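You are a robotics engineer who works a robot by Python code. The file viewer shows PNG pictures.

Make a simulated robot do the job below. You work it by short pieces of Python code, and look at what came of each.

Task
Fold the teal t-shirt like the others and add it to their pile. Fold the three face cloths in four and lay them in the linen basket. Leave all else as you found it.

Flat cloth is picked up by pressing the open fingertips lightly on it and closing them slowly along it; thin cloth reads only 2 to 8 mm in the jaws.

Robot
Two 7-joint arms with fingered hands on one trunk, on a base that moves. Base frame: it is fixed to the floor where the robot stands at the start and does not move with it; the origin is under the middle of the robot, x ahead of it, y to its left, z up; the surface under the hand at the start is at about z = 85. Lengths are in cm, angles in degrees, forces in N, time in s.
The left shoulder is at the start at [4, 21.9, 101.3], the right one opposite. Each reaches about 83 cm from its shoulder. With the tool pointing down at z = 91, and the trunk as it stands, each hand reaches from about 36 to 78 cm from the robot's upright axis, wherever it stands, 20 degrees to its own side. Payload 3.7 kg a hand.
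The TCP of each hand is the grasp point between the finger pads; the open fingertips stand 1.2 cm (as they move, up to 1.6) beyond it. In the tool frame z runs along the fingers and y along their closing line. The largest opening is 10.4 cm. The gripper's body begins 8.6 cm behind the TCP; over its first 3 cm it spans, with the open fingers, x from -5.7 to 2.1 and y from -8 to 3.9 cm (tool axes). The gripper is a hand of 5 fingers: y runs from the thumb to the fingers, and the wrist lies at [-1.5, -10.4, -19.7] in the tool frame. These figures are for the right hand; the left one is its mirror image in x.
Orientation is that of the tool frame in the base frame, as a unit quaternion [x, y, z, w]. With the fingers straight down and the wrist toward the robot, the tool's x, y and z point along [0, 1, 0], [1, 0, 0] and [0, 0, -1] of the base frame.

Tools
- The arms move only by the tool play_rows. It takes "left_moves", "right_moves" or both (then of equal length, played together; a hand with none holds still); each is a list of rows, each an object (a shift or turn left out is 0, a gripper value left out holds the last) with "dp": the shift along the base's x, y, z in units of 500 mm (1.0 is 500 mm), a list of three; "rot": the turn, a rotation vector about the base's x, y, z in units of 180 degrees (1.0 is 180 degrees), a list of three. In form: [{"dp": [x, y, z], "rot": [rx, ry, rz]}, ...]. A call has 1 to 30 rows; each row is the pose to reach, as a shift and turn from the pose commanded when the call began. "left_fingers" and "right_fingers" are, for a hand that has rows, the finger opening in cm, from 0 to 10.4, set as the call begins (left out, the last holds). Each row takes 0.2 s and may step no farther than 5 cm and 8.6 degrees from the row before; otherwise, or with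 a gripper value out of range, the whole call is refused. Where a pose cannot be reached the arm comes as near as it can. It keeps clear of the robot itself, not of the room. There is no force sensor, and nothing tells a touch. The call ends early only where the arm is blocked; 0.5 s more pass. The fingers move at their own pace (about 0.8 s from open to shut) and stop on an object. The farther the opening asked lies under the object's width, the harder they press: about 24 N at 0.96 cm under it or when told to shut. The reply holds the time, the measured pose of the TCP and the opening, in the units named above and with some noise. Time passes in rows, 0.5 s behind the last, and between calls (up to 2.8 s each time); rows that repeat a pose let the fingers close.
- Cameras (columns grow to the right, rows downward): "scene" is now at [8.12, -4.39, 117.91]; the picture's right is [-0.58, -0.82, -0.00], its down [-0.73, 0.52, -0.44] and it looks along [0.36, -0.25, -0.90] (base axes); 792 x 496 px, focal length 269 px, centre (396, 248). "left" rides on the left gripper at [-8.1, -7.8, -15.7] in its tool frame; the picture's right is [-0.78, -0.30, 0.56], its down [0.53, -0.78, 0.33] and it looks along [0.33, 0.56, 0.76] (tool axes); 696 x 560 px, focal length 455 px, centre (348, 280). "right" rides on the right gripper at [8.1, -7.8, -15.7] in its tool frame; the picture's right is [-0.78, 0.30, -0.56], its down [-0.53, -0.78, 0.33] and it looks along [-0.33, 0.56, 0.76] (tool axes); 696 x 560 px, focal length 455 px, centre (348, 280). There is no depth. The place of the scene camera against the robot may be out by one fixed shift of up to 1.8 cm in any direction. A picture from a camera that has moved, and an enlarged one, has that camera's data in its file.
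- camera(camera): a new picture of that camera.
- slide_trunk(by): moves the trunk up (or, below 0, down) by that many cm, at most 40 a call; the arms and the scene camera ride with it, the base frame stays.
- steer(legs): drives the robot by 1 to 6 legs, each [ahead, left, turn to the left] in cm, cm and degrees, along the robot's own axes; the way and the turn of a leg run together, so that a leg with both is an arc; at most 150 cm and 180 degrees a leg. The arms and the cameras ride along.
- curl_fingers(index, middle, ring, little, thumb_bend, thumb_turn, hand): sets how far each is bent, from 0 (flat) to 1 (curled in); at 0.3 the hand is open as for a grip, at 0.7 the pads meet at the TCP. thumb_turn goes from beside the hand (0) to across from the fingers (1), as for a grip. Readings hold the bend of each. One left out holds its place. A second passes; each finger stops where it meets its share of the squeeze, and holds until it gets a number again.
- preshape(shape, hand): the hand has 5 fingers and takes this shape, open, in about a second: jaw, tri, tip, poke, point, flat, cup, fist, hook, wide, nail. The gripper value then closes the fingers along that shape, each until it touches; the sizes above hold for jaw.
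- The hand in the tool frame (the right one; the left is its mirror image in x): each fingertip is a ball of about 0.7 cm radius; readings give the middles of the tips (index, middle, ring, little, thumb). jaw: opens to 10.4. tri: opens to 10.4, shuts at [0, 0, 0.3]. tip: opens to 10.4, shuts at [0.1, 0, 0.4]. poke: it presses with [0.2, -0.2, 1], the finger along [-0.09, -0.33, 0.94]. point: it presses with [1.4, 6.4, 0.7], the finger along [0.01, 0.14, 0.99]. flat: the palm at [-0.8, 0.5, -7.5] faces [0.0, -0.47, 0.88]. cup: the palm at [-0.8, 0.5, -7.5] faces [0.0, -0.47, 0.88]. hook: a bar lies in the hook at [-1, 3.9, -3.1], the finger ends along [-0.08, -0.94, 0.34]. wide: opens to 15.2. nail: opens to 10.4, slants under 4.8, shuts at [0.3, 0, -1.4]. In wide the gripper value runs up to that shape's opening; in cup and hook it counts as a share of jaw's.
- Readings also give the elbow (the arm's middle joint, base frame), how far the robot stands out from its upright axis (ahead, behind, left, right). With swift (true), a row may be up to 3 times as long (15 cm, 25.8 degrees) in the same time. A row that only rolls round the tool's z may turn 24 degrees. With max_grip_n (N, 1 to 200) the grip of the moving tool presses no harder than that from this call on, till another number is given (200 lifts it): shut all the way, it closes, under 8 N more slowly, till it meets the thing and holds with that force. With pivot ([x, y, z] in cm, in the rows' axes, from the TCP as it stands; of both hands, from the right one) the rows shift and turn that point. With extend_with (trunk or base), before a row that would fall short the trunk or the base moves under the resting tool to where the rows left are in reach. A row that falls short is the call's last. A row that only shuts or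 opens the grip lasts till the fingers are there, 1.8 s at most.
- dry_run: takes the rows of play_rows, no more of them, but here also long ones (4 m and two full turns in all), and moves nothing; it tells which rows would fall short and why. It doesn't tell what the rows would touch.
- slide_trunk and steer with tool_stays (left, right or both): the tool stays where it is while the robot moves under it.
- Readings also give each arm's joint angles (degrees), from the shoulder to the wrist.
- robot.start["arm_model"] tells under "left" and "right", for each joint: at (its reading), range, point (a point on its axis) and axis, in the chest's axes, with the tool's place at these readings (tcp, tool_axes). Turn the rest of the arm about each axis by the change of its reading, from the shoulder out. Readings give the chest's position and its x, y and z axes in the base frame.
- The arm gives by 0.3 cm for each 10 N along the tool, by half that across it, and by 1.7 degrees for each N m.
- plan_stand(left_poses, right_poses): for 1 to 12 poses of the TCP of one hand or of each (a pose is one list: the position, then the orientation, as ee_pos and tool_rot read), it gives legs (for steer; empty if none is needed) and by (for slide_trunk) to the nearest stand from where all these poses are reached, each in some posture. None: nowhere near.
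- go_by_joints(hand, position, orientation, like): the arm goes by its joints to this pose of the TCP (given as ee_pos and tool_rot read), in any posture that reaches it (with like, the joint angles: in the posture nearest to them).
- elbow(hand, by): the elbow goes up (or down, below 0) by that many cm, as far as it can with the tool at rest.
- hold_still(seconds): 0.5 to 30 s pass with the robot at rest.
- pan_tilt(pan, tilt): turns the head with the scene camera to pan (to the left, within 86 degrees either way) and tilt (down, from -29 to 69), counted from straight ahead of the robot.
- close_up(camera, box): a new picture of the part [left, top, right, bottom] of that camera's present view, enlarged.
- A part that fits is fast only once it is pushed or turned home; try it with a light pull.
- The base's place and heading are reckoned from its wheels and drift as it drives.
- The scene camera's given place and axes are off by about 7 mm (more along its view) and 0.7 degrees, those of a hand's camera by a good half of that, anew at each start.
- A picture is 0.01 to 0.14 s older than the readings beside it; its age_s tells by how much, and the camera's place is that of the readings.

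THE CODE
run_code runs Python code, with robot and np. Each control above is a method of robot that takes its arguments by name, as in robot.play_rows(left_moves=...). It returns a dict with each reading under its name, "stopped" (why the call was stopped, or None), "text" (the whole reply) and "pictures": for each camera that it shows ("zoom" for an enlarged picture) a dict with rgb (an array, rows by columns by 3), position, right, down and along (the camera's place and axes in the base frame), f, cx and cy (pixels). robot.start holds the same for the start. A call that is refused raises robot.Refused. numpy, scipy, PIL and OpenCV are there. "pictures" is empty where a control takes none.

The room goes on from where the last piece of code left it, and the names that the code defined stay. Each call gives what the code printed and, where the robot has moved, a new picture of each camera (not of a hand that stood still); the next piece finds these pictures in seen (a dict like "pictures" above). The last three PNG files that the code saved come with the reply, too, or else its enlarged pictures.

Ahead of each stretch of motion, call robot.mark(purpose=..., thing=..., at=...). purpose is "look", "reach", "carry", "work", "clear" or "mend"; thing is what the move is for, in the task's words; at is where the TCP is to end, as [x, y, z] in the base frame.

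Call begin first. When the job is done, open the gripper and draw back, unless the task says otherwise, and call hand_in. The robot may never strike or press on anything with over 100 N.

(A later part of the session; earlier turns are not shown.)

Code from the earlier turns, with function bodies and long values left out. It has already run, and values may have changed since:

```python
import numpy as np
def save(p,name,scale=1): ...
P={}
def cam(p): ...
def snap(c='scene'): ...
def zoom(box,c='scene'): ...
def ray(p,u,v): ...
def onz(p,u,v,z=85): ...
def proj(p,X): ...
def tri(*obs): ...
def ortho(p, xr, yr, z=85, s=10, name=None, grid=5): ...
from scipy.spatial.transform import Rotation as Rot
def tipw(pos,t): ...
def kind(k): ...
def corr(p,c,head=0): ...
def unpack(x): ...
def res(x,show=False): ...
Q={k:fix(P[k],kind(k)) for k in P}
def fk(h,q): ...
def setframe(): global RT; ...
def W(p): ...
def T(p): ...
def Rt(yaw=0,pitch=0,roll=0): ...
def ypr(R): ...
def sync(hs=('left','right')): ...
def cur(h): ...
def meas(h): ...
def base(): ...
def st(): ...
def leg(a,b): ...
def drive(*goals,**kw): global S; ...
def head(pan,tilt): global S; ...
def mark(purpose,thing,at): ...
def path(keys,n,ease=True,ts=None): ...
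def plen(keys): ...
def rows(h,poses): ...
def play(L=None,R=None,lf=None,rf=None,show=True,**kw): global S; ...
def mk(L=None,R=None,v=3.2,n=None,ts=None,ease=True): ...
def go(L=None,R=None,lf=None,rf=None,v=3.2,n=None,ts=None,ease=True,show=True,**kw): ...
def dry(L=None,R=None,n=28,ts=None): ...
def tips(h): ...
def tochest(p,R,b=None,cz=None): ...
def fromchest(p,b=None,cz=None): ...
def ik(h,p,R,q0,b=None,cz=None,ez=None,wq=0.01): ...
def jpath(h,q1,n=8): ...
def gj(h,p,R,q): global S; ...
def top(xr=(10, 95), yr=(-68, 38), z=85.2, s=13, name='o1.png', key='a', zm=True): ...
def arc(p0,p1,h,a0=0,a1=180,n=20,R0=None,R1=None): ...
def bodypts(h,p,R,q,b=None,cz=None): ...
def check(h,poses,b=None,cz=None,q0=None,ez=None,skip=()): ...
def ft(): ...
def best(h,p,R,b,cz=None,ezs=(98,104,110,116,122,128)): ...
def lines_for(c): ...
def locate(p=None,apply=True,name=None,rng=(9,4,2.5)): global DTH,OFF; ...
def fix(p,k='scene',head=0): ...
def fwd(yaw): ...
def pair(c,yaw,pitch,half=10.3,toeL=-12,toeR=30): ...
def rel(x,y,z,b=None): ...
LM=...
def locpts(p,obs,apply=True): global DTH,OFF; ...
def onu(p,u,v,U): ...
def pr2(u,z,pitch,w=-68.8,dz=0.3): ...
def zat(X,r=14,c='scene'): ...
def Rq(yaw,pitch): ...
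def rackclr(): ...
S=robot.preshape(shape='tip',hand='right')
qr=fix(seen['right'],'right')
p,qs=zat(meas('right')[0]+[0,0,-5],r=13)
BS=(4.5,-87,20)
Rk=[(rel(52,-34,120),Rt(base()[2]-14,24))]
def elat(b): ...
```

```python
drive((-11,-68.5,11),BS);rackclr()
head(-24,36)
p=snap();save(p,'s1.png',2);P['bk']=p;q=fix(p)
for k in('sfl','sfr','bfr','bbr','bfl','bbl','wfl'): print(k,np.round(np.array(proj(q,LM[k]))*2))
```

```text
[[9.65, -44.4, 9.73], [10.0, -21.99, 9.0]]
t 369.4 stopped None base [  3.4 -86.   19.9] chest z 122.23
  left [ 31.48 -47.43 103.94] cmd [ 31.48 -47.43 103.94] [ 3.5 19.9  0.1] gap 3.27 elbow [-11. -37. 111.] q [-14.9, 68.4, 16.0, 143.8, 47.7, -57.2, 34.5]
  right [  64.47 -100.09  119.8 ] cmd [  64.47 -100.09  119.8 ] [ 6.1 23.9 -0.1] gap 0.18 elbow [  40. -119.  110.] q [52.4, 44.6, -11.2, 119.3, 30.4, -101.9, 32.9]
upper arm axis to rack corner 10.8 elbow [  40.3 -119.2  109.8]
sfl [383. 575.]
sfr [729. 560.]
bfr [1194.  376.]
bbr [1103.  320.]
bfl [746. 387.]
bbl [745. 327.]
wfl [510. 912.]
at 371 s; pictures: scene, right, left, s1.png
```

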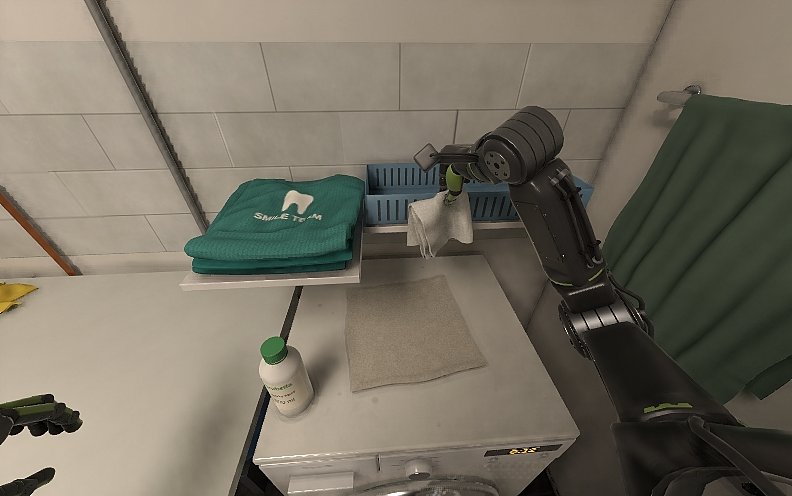

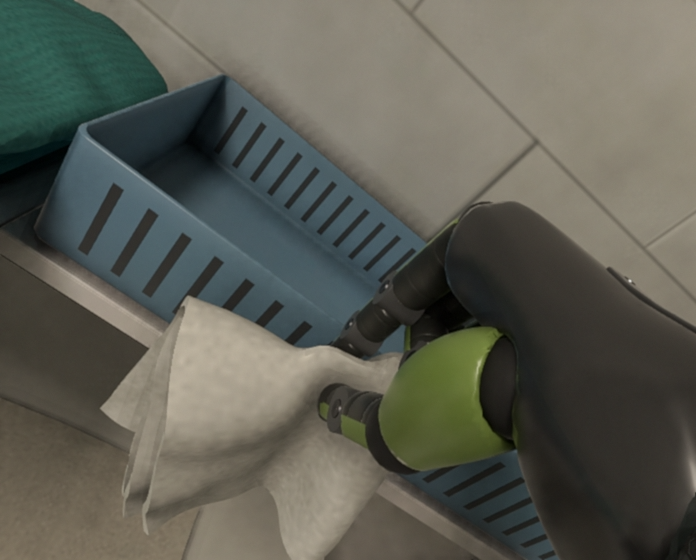

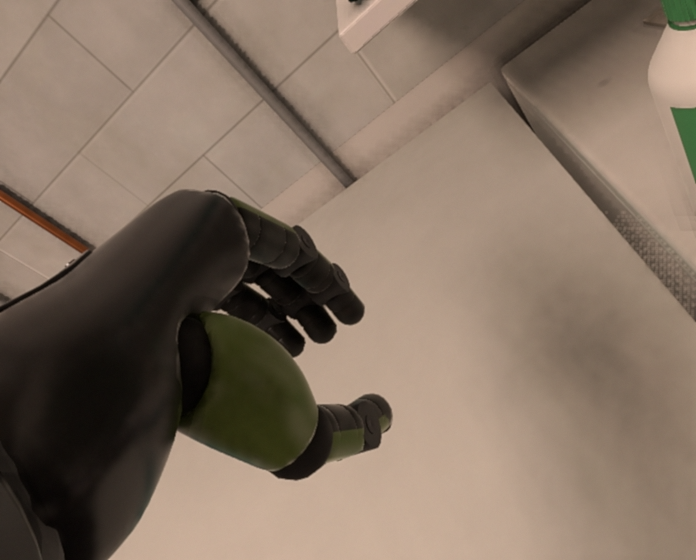

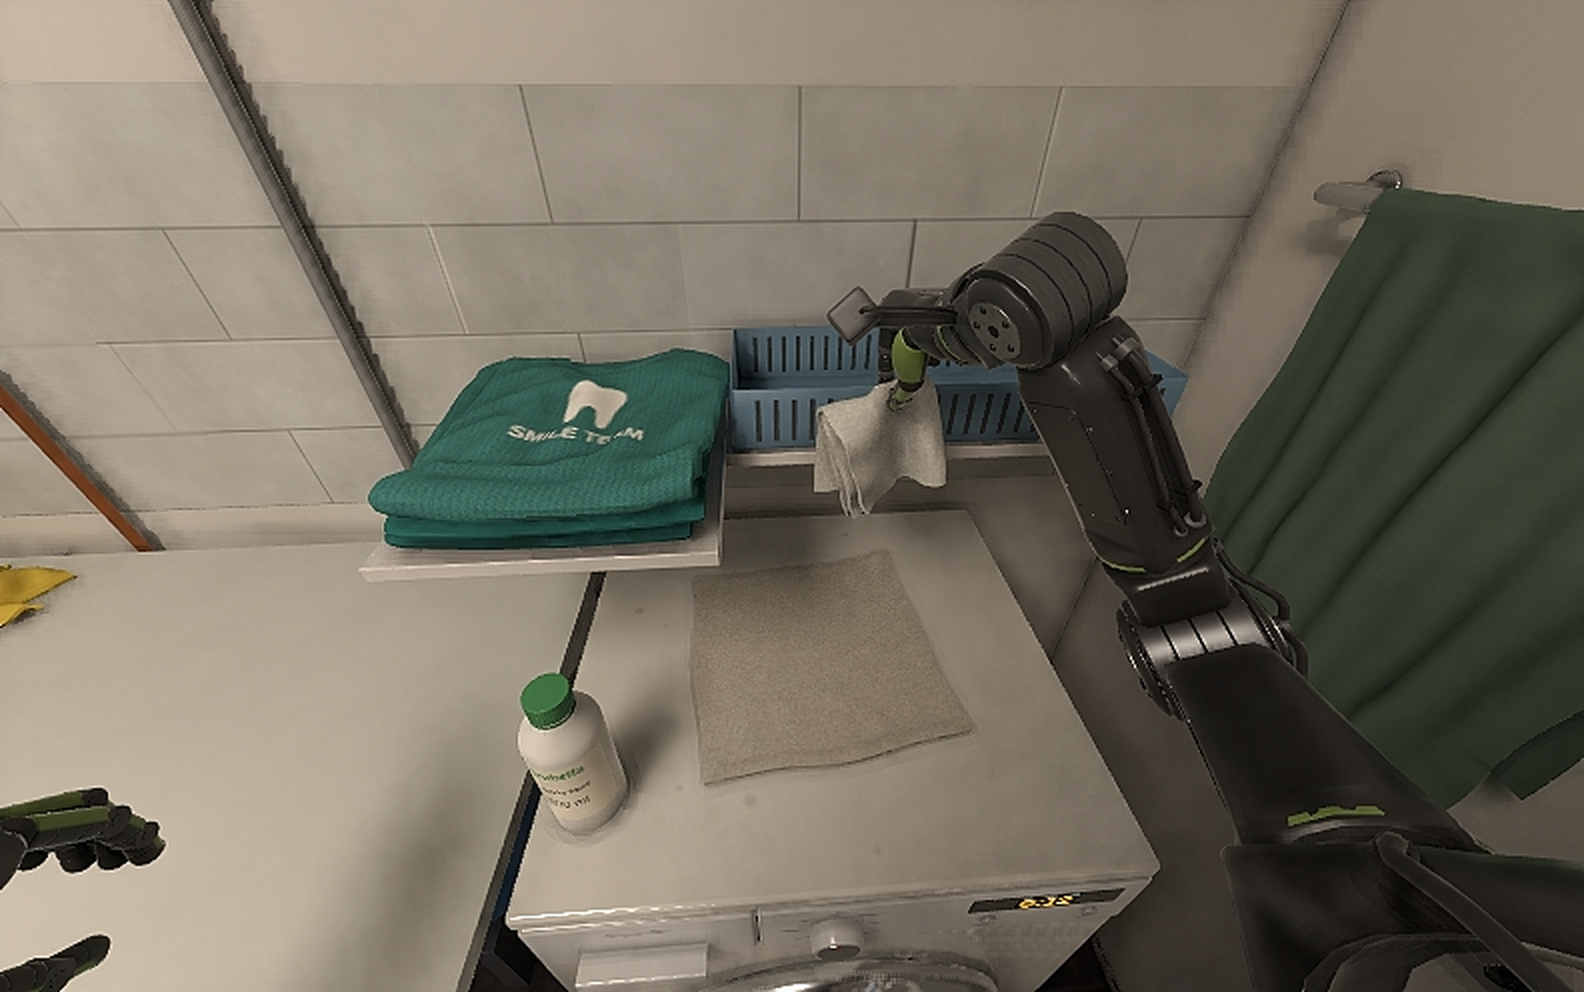

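```python
locpts(P['bk'],{'sfl':(366/2,582/2),'sfr':(719/2,565/2),'bfr':(1187/2,377/2),'bfl':(733/2,391/2),'bbl':(734/2,329/2),'wfl':(507/2,920/2)})
rackclr()
w0=-125
CK=[((67,-114,121),Rt(0,22)),((68.5,w0,120.5),Rt(-3,18)),((76,w0,119.9),Rt(-3,10)),((79.5,w0,115.8),Rt(-3,6)),((82.5,w0,113.6),Rt(-3,7)),((85.3,w0,112.9),Rt(-3,11))]
check('right',CK)
print()
q=check('right',[cur('right')],ez=104);check('right',CK,q0=q)
```

```text
shift [-0.62  0.98  0.52] res [ 0.6 -0.  -0.  -0.5 -0.8 -0.2  1.4 -0.8  0.7 -0.1 -4.4  1.1]
base now [  3.8 -86.5  19.3]
upper arm axis to rack corner 10.3 elbow [  40.4 -120.   109.8]
right [  67 -114  121] [ 0. 22.  0.] q [45, 54, 4, 109, 38, -96, 22] err 0.0 lim 19 el [37, -125, 111] (np.float64(3.7), 'upper', 'rack')
right [  68.5 -125.   120.5] [-3. 18. -0.] q [42, 60, 14, 94, 43, -92, 9] err 0.0 lim 23 el [35, -128, 112] (np.float64(2.1), 'upper', 'rack')
right [  76.  -125.   119.9] [-3. 10. -0.] q [69, 51, -4, 65, 33, -90, -2] err 0.0 lim 25 el [41, -123, 117] (np.float64(5.0), 'upper', 'rack')
right [  79.5 -125.   115.8] [-3.  6. -0.] q [75, 47, -8, 50, 30, -83, -6] err 0.0 lim 32 el [43, -121, 119] (np.float64(5.5), 'thumbbase', 'bfront')
right [  82.5 -125.   113.6] [-3.  7. -0.] q [79, 44, -10, 37, 28, -74, -10] err 0.0 lim 35 el [44, -119, 120] (np.float64(3.9), 'fing', 'bback')
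right [  85.3 -125.   112.9] [-3. 11.  0.] q [83, 42, -11, 27, 27, -64, -13] err 0.0 lim 25 el [44, -118, 122] (np.float64(1.5), 'fing', 'bback')

right [  64.8 -101.1  119.8] [ 5.6 23.9 -0.1] q [51, 17, 8, 119, 6, -111, 4] err 0.0 lim 4 el [41, -107, 105] (np.float64(8.9), 'fing', 'bfront')
right [  67 -114  121] [ 0. 22.  0.] q [53, 28, 21, 109, 13, -109, -5] err 0.0 lim 6 el [42, -113, 107] (np.float64(8.0), 'upper', 'rack')
right [  68.5 -125.   120.5] [-3. 18. -0.] q [55, 38, 28, 94, 17, -105, -13] err 0.0 lim 10 el [41, -118, 110] (np.float64(6.4), 'upper', 'rack')
right [  76.  -125.   119.9] [-3. 10. -0.] q [71, 38, 17, 65, 11, -96, -15] err 0.0 lim 19 el [44, -117, 116] (np.float64(6.9), 'upper', 'rack')
right [  79.5 -125.   115.8] [-3.  6. -0.] q [75, 38, 14, 50, 8, -87, -16] err 0.0 lim 28 el [45, -116, 118] (np.float64(5.5), 'thumbbase', 'bfront')
right [  82.5 -125.   113.6] [-3.  7. -0.] q [79, 37, 12, 37, 7, -77, -17] err 0.0 lim 35 el [45, -116, 120] (np.float64(3.9), 'fing', 'bback')
right [  85.3 -125.   112.9] [-3. 11.  0.] q [83, 37, 11, 27, 7, -65, -19] err 0.0 lim 25 el [45, -116, 122] (np.float64(1.5), 'fing', 'bback')
at 371 s; pictures: none, as the robot has not moved
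```

```python
S=robot.elbow(hand='right',by=-3.5);sync();rackclr()
w0=-126
CK=[((66.5,-114,121),Rt(0,23)),((68,w0+1,120.7),Rt(-3,19)),((76,w0,119.9),Rt(-3,10)),((79.5,w0,115.8),Rt(-3,6)),((82.5,w0,113.6),Rt(-3,7))]
dry(R=CK+[((85.3,w0,112.9),Rt(-3,12))])
go(R=CK[:2],n=10);rackclr()
```

```text
upper arm axis to rack corner 12.5 elbow [  41.4 -114.1  106.8]
every row is in reach
right fingertips at the last pose, as now bent (base frame): [[103.5, -109.8, 112.6], [101.4, -111.0, 118.6], [101.2, -112.8, 119.2], [101.1, -114.0, 119.6], [101.7, -110.5, 112.4]]
t 375.2 stopped None base [  3.8 -86.5  19.3] chest z 122.32
  left [ 32.28 -48.17 103.92] cmd [ 32.24 -48.11 103.92] [ 3.  19.9  0.1] gap 3.27 elbow [-10. -37. 111.] q [-14.8, 68.5, 15.8, 143.8, 47.7, -57.2, 34.5]
  right [  68.33 -125.07  120.63] cmd [  68.  -125.   120.7] [-2.9 19.3  0.1] gap 0.13 elbow [  38. -124.  110.] q [46.7, 49.6, 22.3, 95.6, 31.9, -99.3, -0.7]
upper arm axis to rack corner 8.5 elbow [  38.  -123.5  109.8]
at 375 s; pictures: scene, right
```

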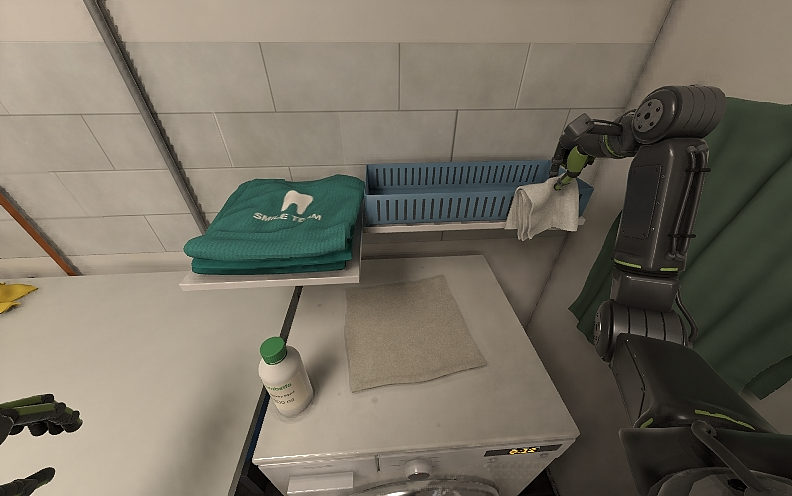

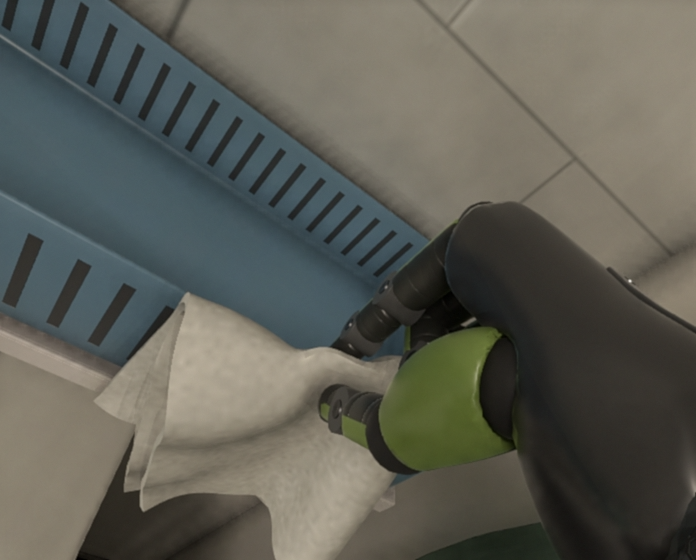

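```python
p,qs=zat(meas('right')[0]+[0,0,-5],r=13);save(p,'z0.png')
CK=[((71,w0+.5,123),Rt(-3,17)),((77,w0,122),Rt(-3,11)),((79.8,w0,116.3),Rt(-3,6)),((82.5,w0,113.7),Rt(-3,7))]
go(R=CK,n=15);rackclr()
p,qs=zat(meas('right')[0]+[-3,0,1],r=14);save(p,'z1.png')
```

```text
t 378.7 stopped None base [  3.8 -86.5  19.3] chest z 122.22
  left [ 32.16 -48.11 103.92] cmd [ 32.24 -48.11 103.92] [ 3.  19.9  0.1] gap 3.27 elbow [-11. -37. 111.] q [-15.0, 68.3, 16.1, 143.9, 47.7, -57.3, 34.4]
  right [  82.54 -125.9   113.73] cmd [  82.5 -126.   113.7] [-3.1  6.7  0.2] gap 0.0 elbow [  44. -118.  120.] q [80.7, 43.4, -4.1, 34.8, 22.2, -74.8, -13.2]
upper arm axis to rack corner 11.5 elbow [  43.9 -118.3  120.4]
at 379 s; pictures: scene, right, z0.png, z1.png
```

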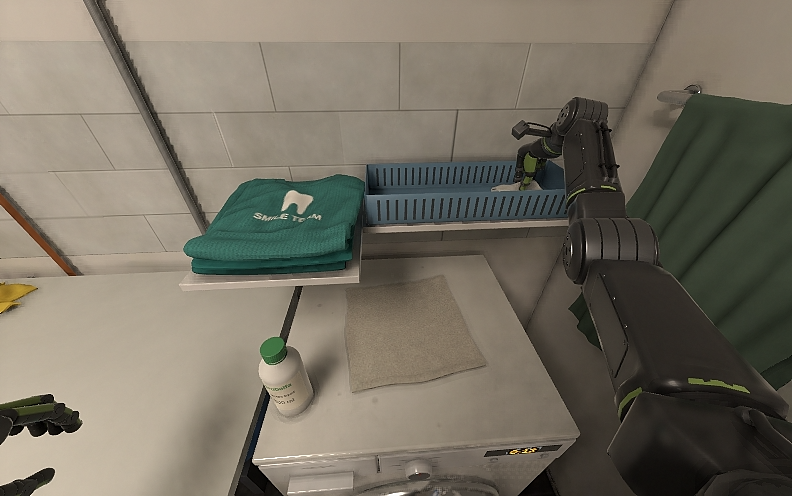

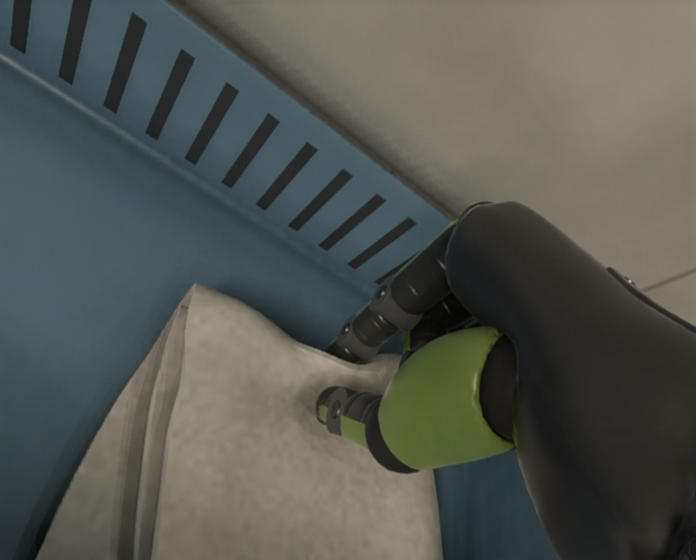

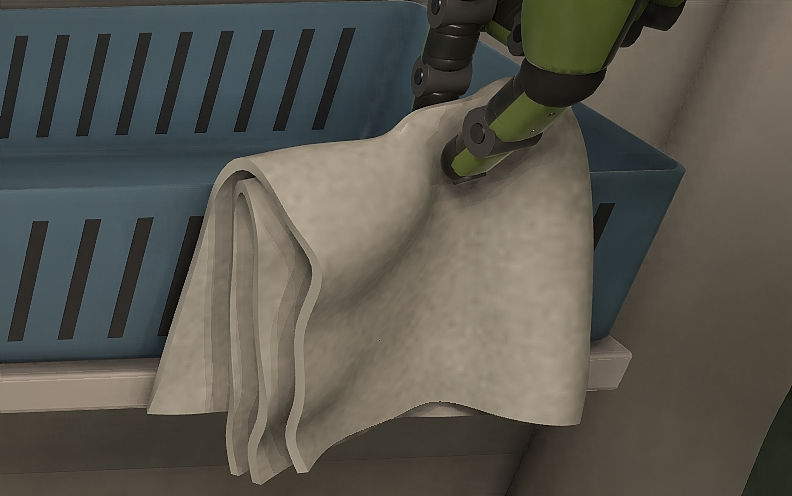

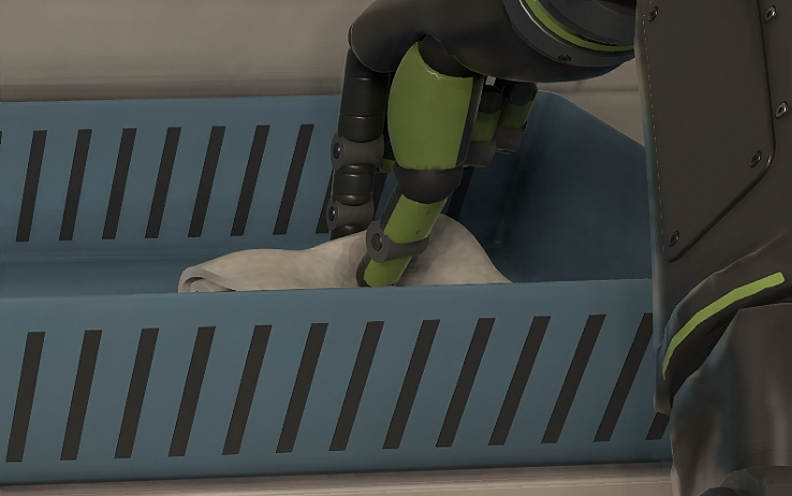

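```python
go(R=[((85,w0,112.7),Rt(-3,11))],n=4,show=False)
mark('clear','white face cloth',(76,-127,127))
go(R=[((85.2,w0,113.3),Rt(-3,12)),((85,w0,117.5),Rt(-3,14)),((80,w0-1,123),Rt(-3,10)),((76,w0-2,124.5),Rt(-3,6))],rf=2.8,n=14,ts=[0,.28,.52,.78,1]);rackclr()
qr=fix(snap('right'),'right')
ortho(qr,(68,94),(-140,-108),z=111.5,s=28,name='o1.png',grid=2)
```

```text
t 383.0 stopped None base [  3.8 -86.5  19.3] chest z 122.19
  left [ 32.24 -48.19 103.91] cmd [ 32.24 -48.11 103.92] [ 3.  19.9  0.1] gap 3.27 elbow [-11. -37. 111.] q [-14.9, 68.4, 16.0, 143.8, 47.7, -57.2, 34.5]
  right [  76.02 -128.18  124.44] cmd [  76.  -128.   124.5] [-2.5  6.3  0.2] gap 2.93 elbow [  43. -120.  124.] q [88.5, 47.6, -4.6, 46.7, 21.4, -93.7, -13.5]
upper arm axis to rack corner 10.7 elbow [  43.1 -120.4  123.6]
at 383 s; pictures: scene, right, o1.png
```

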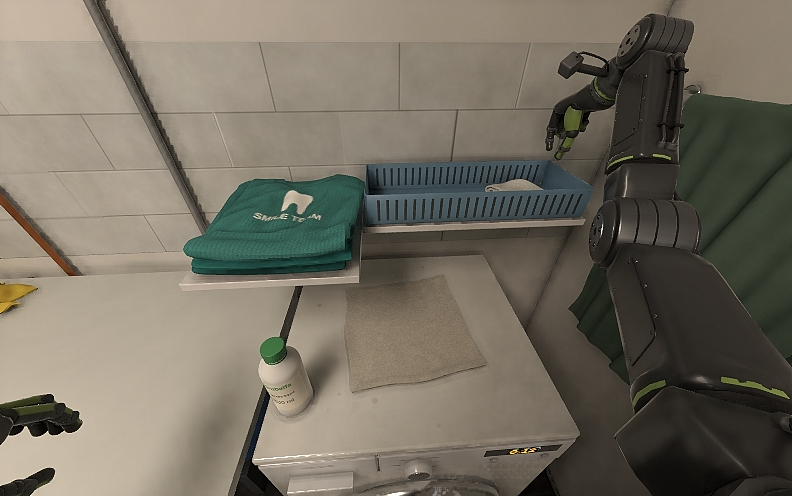

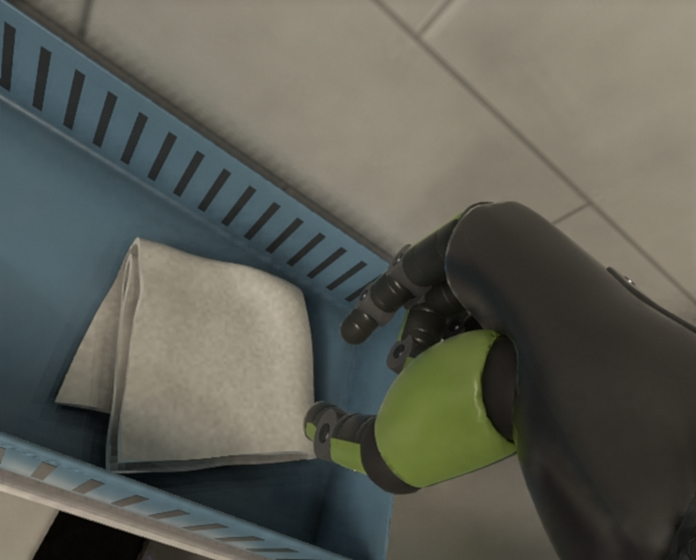

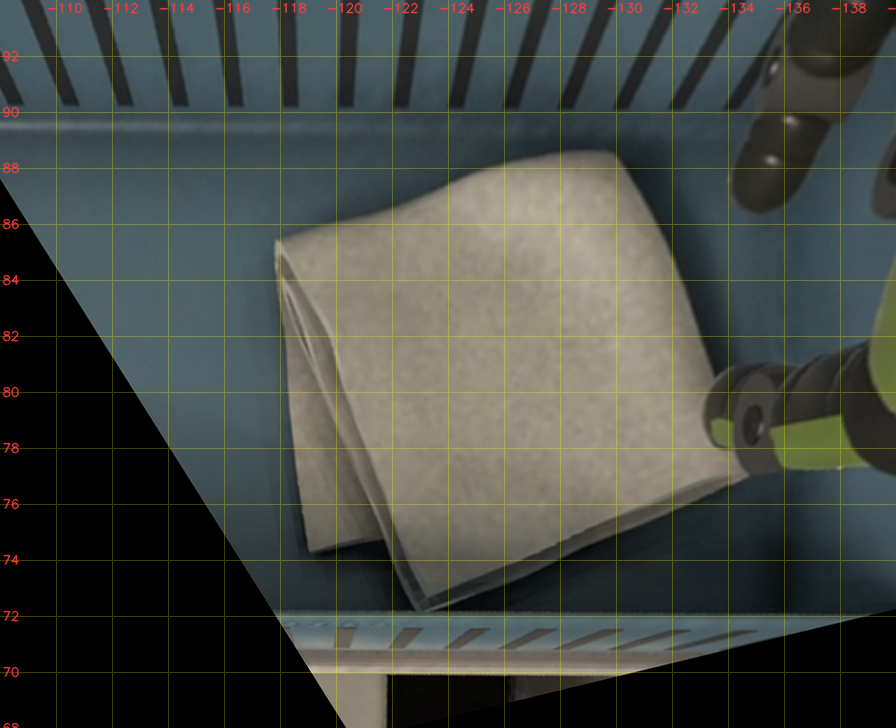

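```python
P['white_in']=seen['right'];Q['white_in']=qr
mark('reach','pink face cloth',(46.8,15.6,86.2))
Rk=[((73,-113,124),Rt(3,14)),((64.5,-99,119),Rt(10,26))]
go(R=Rk,n=11);rackclr();print(elat((-11,-68.5,11)),elat((-4,-77,15)))
```

```text
t 386.3 stopped None base [  3.8 -86.5  19.3] chest z 122.17
  left [ 32.22 -48.08 103.87] cmd [ 32.24 -48.11 103.92] [ 3. 20. -0.] gap 3.27 elbow [-11. -37. 111.] q [-14.9, 68.4, 16.0, 143.8, 47.7, -57.2, 34.5]
  right [ 64.59 -99.2  118.99] cmd [ 64.5 -99.  119. ] [10.2 25.9  0.2] gap 2.93 elbow [  41. -113.  105.] q [47.4, 29.2, 0.5, 121.0, 20.8, -104.1, 17.2]
upper arm axis to rack corner 12.7 elbow [  40.5 -113.   104.9]
[  21.4 -100.1  104.9] [  30.6 -106.2  104.9]
at 386 s; pictures: scene, right
```

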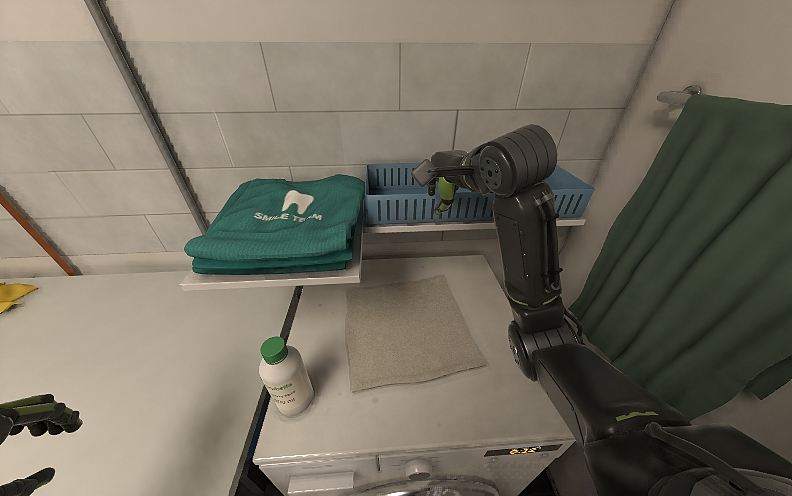

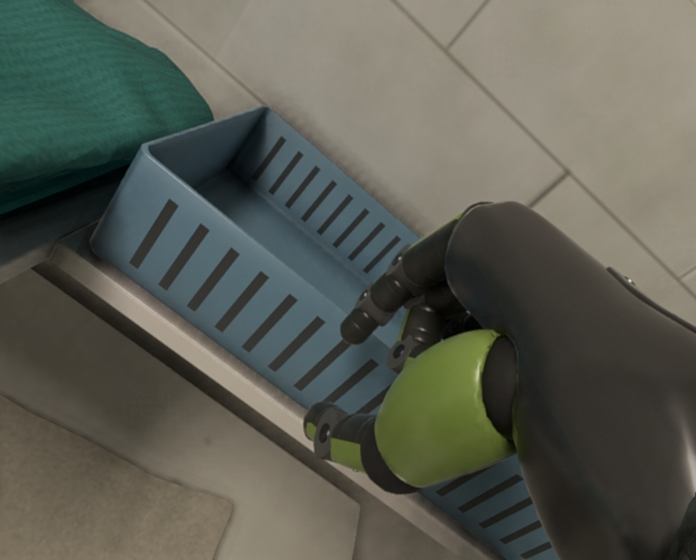

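```python
drive((-11,-68.5,11),(-14,8,0))
head(0,54)
locate()
top((34,62),(8,38),85.5,28)
p,qs=zat((48,24,86),r=15);save(p,'z1.png');P['p1']=p;Q['p1']=qs
```

```text
[[-9.62, 21.26, -8.35], [4.35, 76.55, -11.0]]
t 392.2 stopped None base [-12.7   5.7  -1.2] chest z 122.24
  left [ 27.74  31.56 103.86] cmd [ 27.74  31.56 103.86] [-17.6  20.1  -0. ] gap 3.27 elbow [ -8.  57. 111.] q [-14.8, 68.5, 15.9, 143.9, 47.7, -57.2, 34.5]
  right [ 40.   -27.88 118.89] cmd [ 40.   -27.88 118.89] [-10.6  25.8   0.3] gap 2.93 elbow [ 12. -32. 105.] q [47.3, 29.2, 0.5, 121.0, 20.8, -104.1, 17.1]
shift [ 1.21 -1.52 -1.14] inliers [(0, 48, -0.74), (1, 50, -0.51), (2, 64, 0.24), (3, 76, 0.03), (4, 10, -0.77), (5, 22, -0.02)]
base now [-14.6   6.   -0. ]
at 393 s; pictures: scene, right, left, o1.png, z1.png
```

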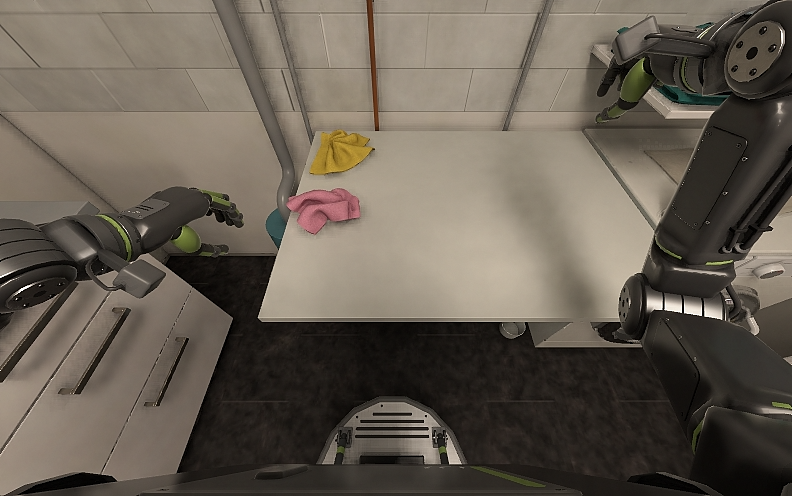

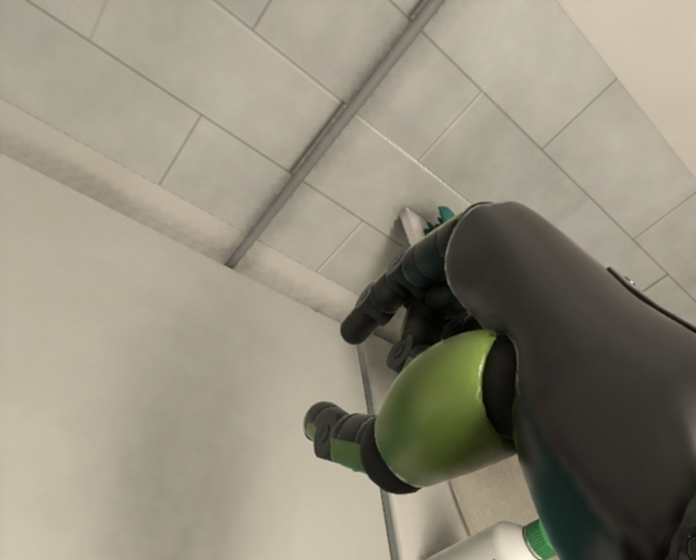

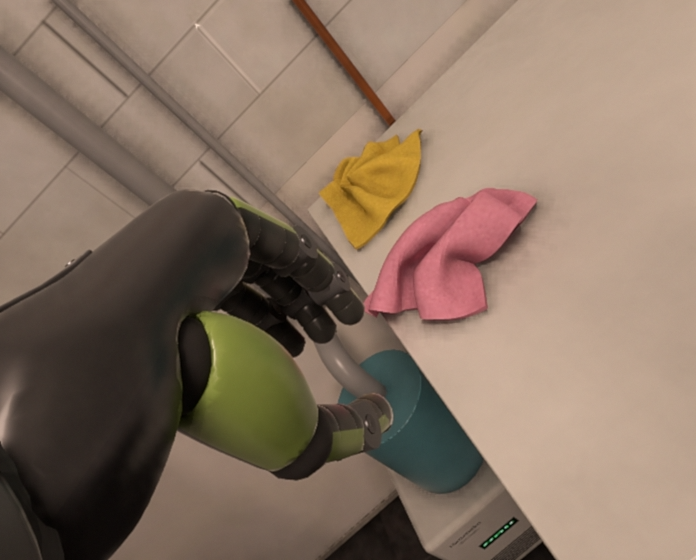

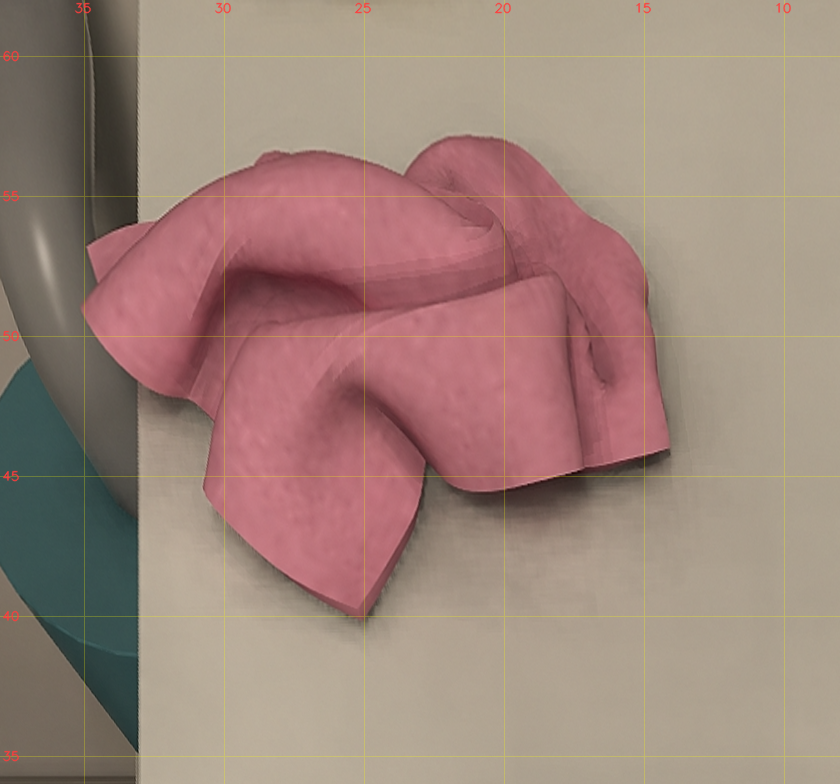

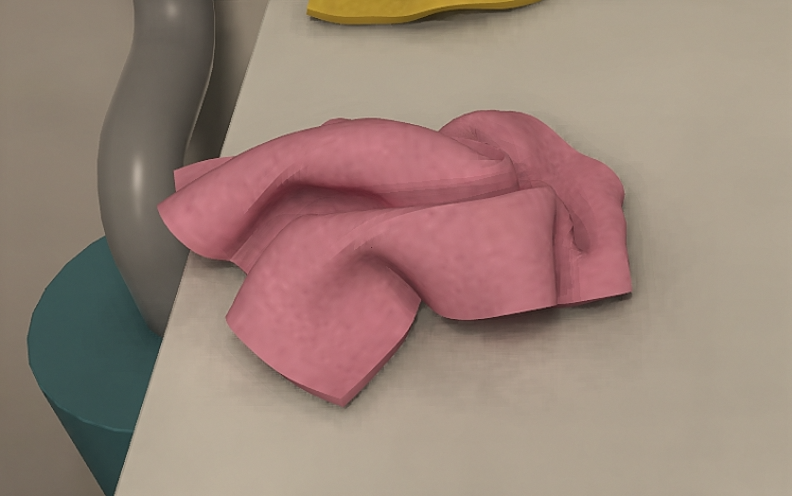

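```python
Rk=[((43,-4,103),Rt(3,14)),((46.6,13.5,93),Rt(11,5)),((47.0,15.3,90),Rt(12,4))]
dry(R=Rk+[((47,15.3,86),Rt(12,4))])
go(R=Rk,rf=3.5,n=20);ft()
p,qz=zat((48,17,86),r=9,c='right');save(p,'z1.png')
ortho(qz,(40,56),(10,26),z=85.5,s=40,name='o1.png',grid=1)
```

```text
every row is in reach
right fingertips at the last pose, as now bent (base frame): [[46.3, 23.2, 85.8], [43.8, 21.3, 90.7], [44.1, 19.7, 91.6], [44.3, 18.5, 92.1], [42.2, 21.7, 85.6]]
t 397.9 stopped None base [-14.6   6.   -0. ] chest z 122.29
  left [ 25.18  32.79 103.8 ] cmd [ 25.27  32.6  103.86] [-16.2  20.   -0.1] gap 3.27 elbow [-11.  57. 111.] q [-14.7, 68.5, 15.9, 144.1, 47.6, -57.5, 34.8]
  right [46.91 15.47 89.88] cmd [47.  15.3 90. ] [12.1  4.2 -0.4] gap 3.46 elbow [ 17. -12. 107.] q [60.3, -4.3, -64.8, 59.7, 21.2, -66.2, 47.9]
   left 3.27 [[-0.55, 2.29, 0.43], [1.05, 2.3, 0.32], [-0.01, -2.45, 0.29]] [[27.23, 31.62, 104.18], [27.65, 33.17, 104.28], [23.06, 33.4, 102.69]]
   right 3.46 [[-0.05, 2.51, 0.36], [-0.88, -0.4, -4.68], [0.02, -2.58, 0.31]] [[49.4, 15.94, 89.71], [46.36, 14.48, 94.52], [44.41, 14.95, 89.38]]
at 398 s; pictures: scene, right, z1.png, o1.png
```

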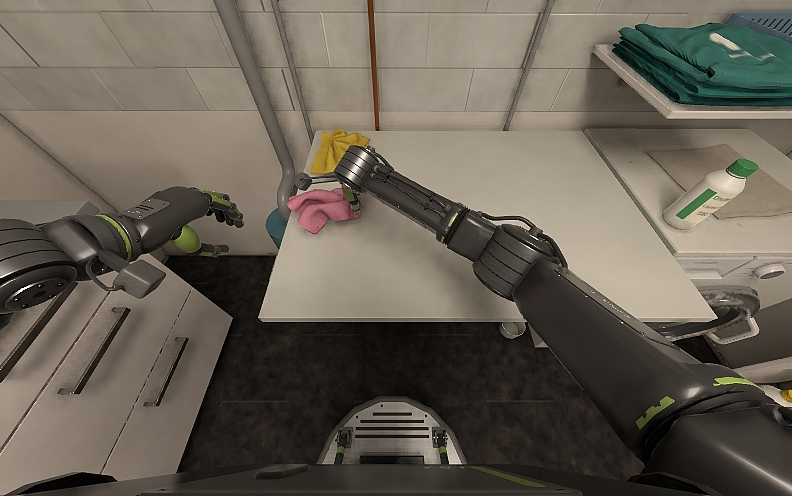

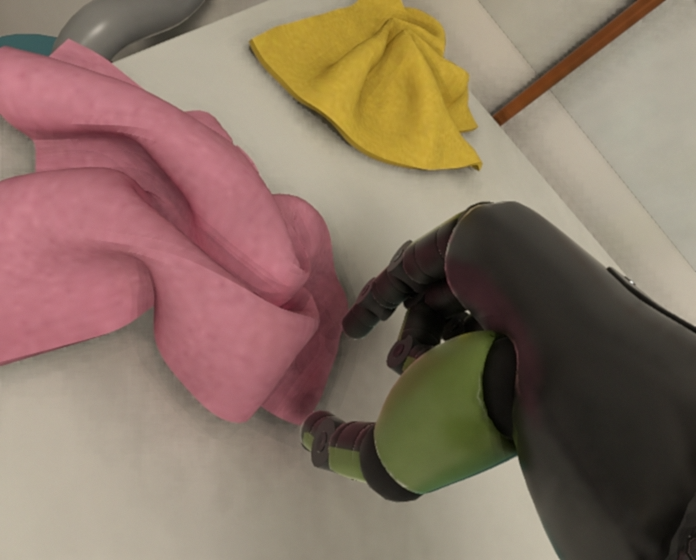

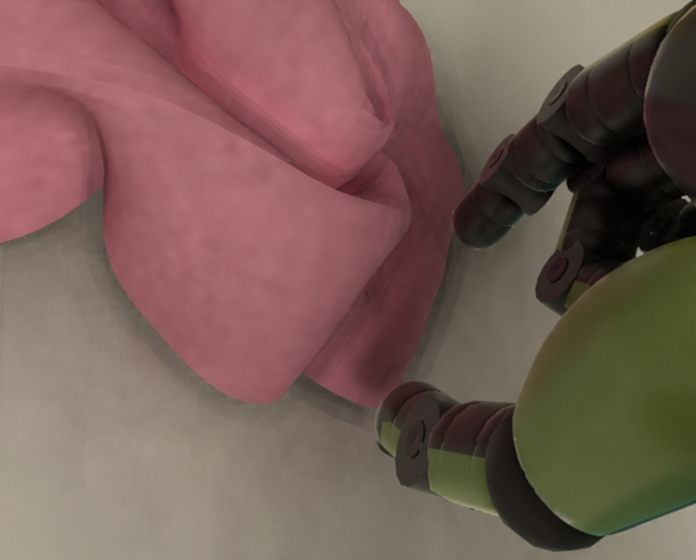

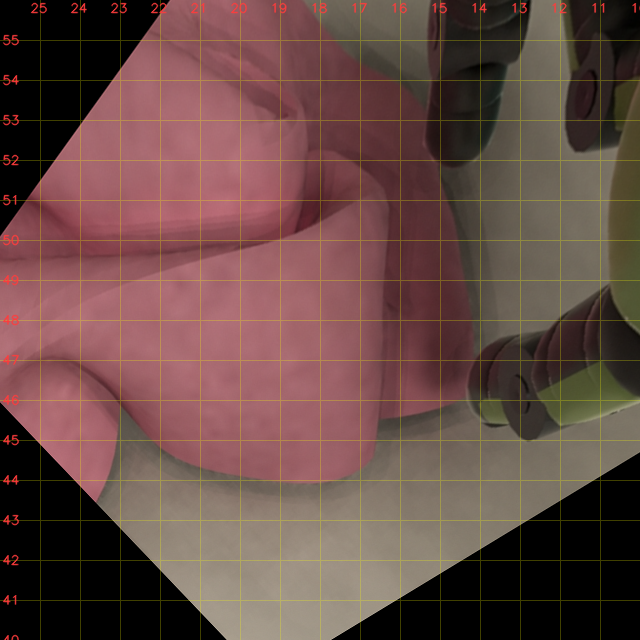

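```python
go(R=[((47.0,15.0,86.05),Rt(10,4))],n=5,show=False);ft();print(meas('right')[0])
mark('work','pink face cloth',(46.8,15.0,86.1))
go(R=[((46.8,15.0,86.1),Rt(10,9))],rf=0,max_grip_n=7.5,n=7,ease=False);ft()
p,qz=zat(meas('right')[0],r=6,c='right');save(p,'z1.png')
p,qs=zat((47,18,86),r=9);save(p,'z2.png')
```

```text
left 3.27 [[-0.55, 2.29, 0.43], [1.05, 2.3, 0.32], [-0.01, -2.45, 0.29]] [[27.22, 31.51, 104.36], [27.65, 33.05, 104.46], [23.06, 33.3, 102.87]]
   right 3.54 [[-0.06, 2.37, 0.4], [-0.88, -0.4, -4.68], [0.02, -2.58, 0.31]] [[49.36, 15.67, 86.23], [46.41, 14.31, 91.09], [44.48, 14.87, 85.95]]
[46.9900723  15.30288367 86.45      ]
t 401.2 stopped None base [-14.6   6.   -0. ] chest z 122.35
  left [ 25.22  32.7  103.98] cmd [ 25.27  32.6  103.86] [-16.4  20.1  -0.2] gap 3.27 elbow [-12.  58. 111.] q [-14.7, 68.4, 15.7, 144.0, 47.4, -57.3, 34.7]
  right [46.7  15.27 86.48] cmd [46.8 15.  86.1] [10.2  9.1  0.1] gap 0.02 elbow [ 18. -13. 109.] q [64.9, -0.6, -85.0, 61.0, 23.3, -57.7, 67.4]
   left 3.27 [[-0.55, 2.29, 0.43], [1.05, 2.3, 0.32], [-0.01, -2.45, 0.29]] [[27.26, 31.52, 104.36], [27.69, 33.06, 104.47], [23.1, 33.31, 102.87]]
   right 0.02 [[-0.01, 1.63, 0.52], [-0.88, -0.4, -4.68], [-0.1, -0.48, 0.37]] [[48.37, 15.56, 86.23], [45.74, 14.2, 91.04], [46.31, 15.1, 86.04]]
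at 401 s; pictures: scene, right, z1.png, z2.png
```

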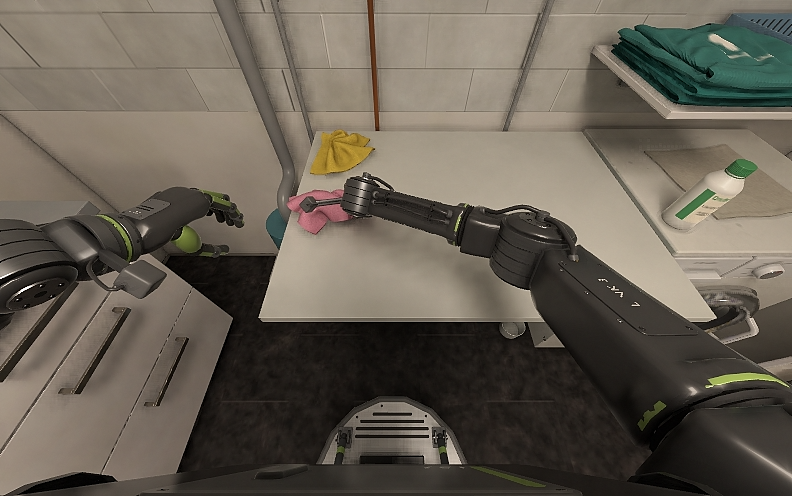

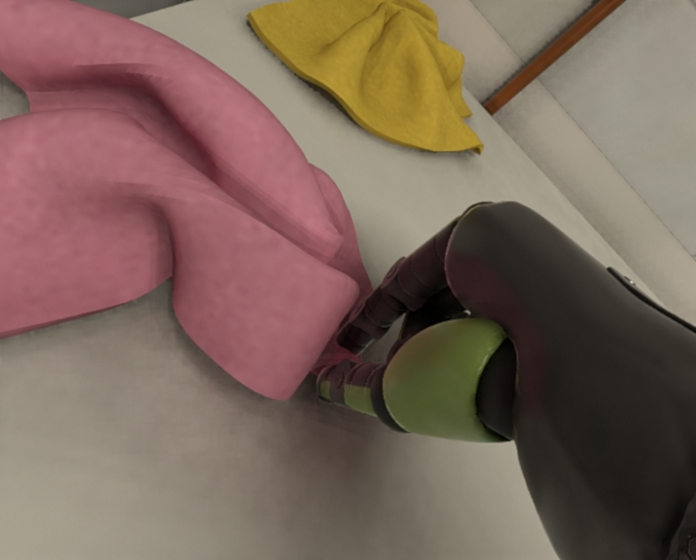

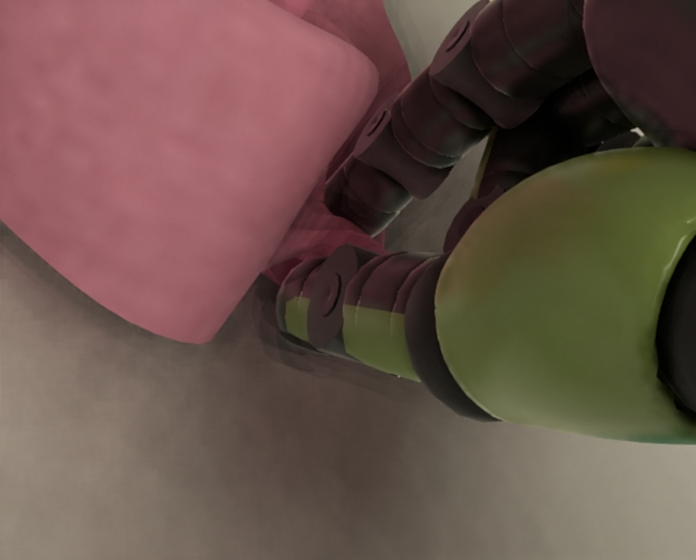

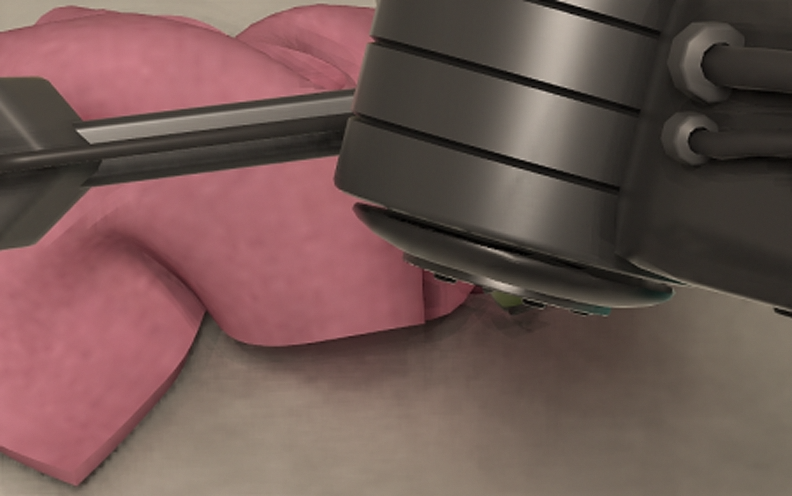

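```python
go(R=[((46.7,15.0,86.38),Rt(10,9))],rf=0,max_grip_n=11,n=4,ease=False);ft()
p,qz=zat(meas('right')[0],r=5,c='right');save(p,'z1.png')
p,qz=zat(meas('right')[0],r=7,c='left');save(p,'z2.png')
```

```text
t 402.5 stopped None base [-14.6   6.   -0. ] chest z 122.35
  left [ 25.23  32.7  103.97] cmd [ 25.27  32.6  103.86] [-16.4  20.1  -0.2] gap 3.27 elbow [-12.  58. 111.] q [-14.7, 68.4, 15.7, 144.0, 47.4, -57.3, 34.7]
  right [46.69 15.36 86.5 ] cmd [46.7  15.   86.38] [10.2  9.   0. ] gap 0.02 elbow [ 18. -13. 109.] q [65.0, -0.6, -84.9, 61.2, 23.4, -58.0, 67.4]
   left 3.27 [[-0.55, 2.29, 0.43], [1.05, 2.3, 0.32], [-0.01, -2.45, 0.29]] [[27.27, 31.52, 104.35], [27.7, 33.06, 104.46], [23.11, 33.31, 102.86]]
   right 0.02 [[-0.05, 1.27, 0.47], [-0.9, -0.33, -5.76], [-0.04, -0.31, 0.37]] [[48.01, 15.54, 86.24], [45.64, 14.25, 92.14], [46.46, 15.27, 86.09]]
at 402 s; pictures: scene, z1.png, z2.png
```

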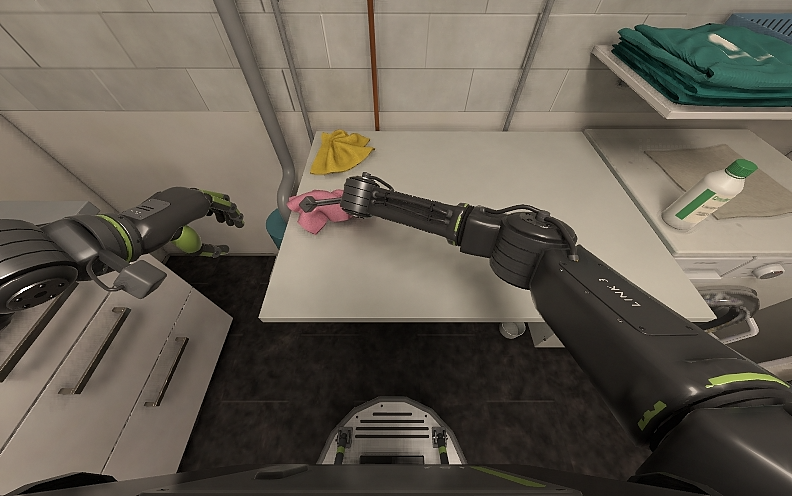

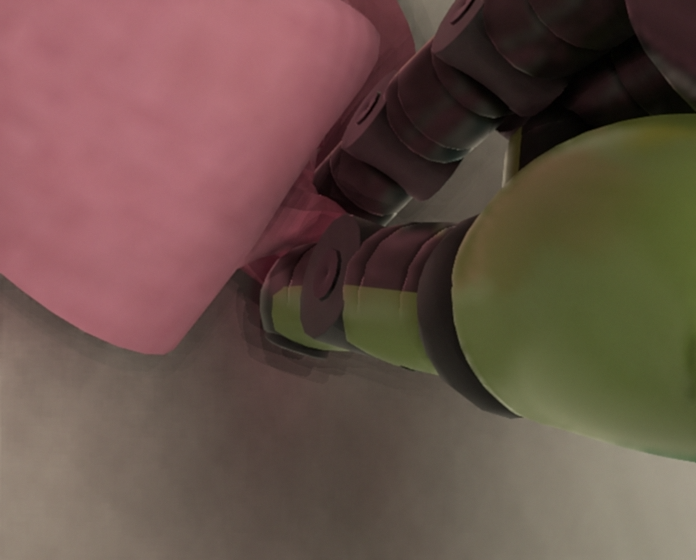

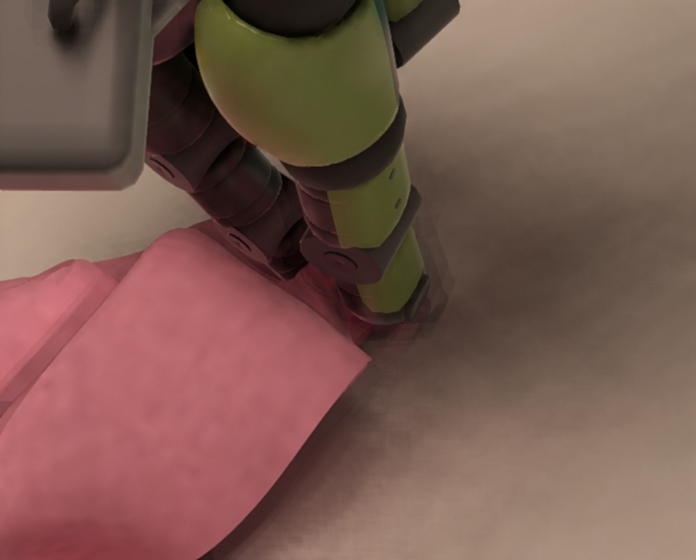

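```python
mark('work','pink face cloth',(42.5,4.5,89.5))
go(R=[((46.4,14,88),Rt(10,8)),((44.5,9,89.3),Rt(12,6)),((42.5,4.5,89.5),Rt(15,5))],n=9);ft()
top((30,62),(-4,38),85.5,22)
p,qs=zat((46,18,86),r=17);save(p,'z1.png');P['p1']=p;Q['p1']=qs
```

```text
t 404.7 stopped None base [-14.6   6.   -0. ] chest z 122.27
  left [ 25.27  32.68 103.93] cmd [ 25.27  32.6  103.86] [-16.4  20.1  -0.2] gap 3.27 elbow [-11.  58. 111.] q [-14.9, 68.4, 16.1, 144.0, 47.7, -57.3, 34.5]
  right [42.43  4.84 89.6 ] cmd [42.5  4.5 89.5] [14.7  4.9  0.2] gap 0.02 elbow [ 17. -26. 110.] q [66.1, 22.1, -82.4, 89.2, 32.3, -63.4, 60.6]
   left 3.27 [[-0.55, 2.29, 0.43], [1.05, 2.3, 0.32], [-0.01, -2.45, 0.29]] [[27.32, 31.5, 104.31], [27.75, 33.04, 104.42], [23.16, 33.29, 102.82]]
   right 0.02 [[-0.05, 1.27, 0.47], [-0.86, -0.25, -5.83], [-0.04, -0.31, 0.37]] [[43.7, 5.13, 89.24], [41.93, 3.8, 95.38], [42.17, 4.73, 89.2]]
at 405 s; pictures: scene, right, o1.png, z1.png
```

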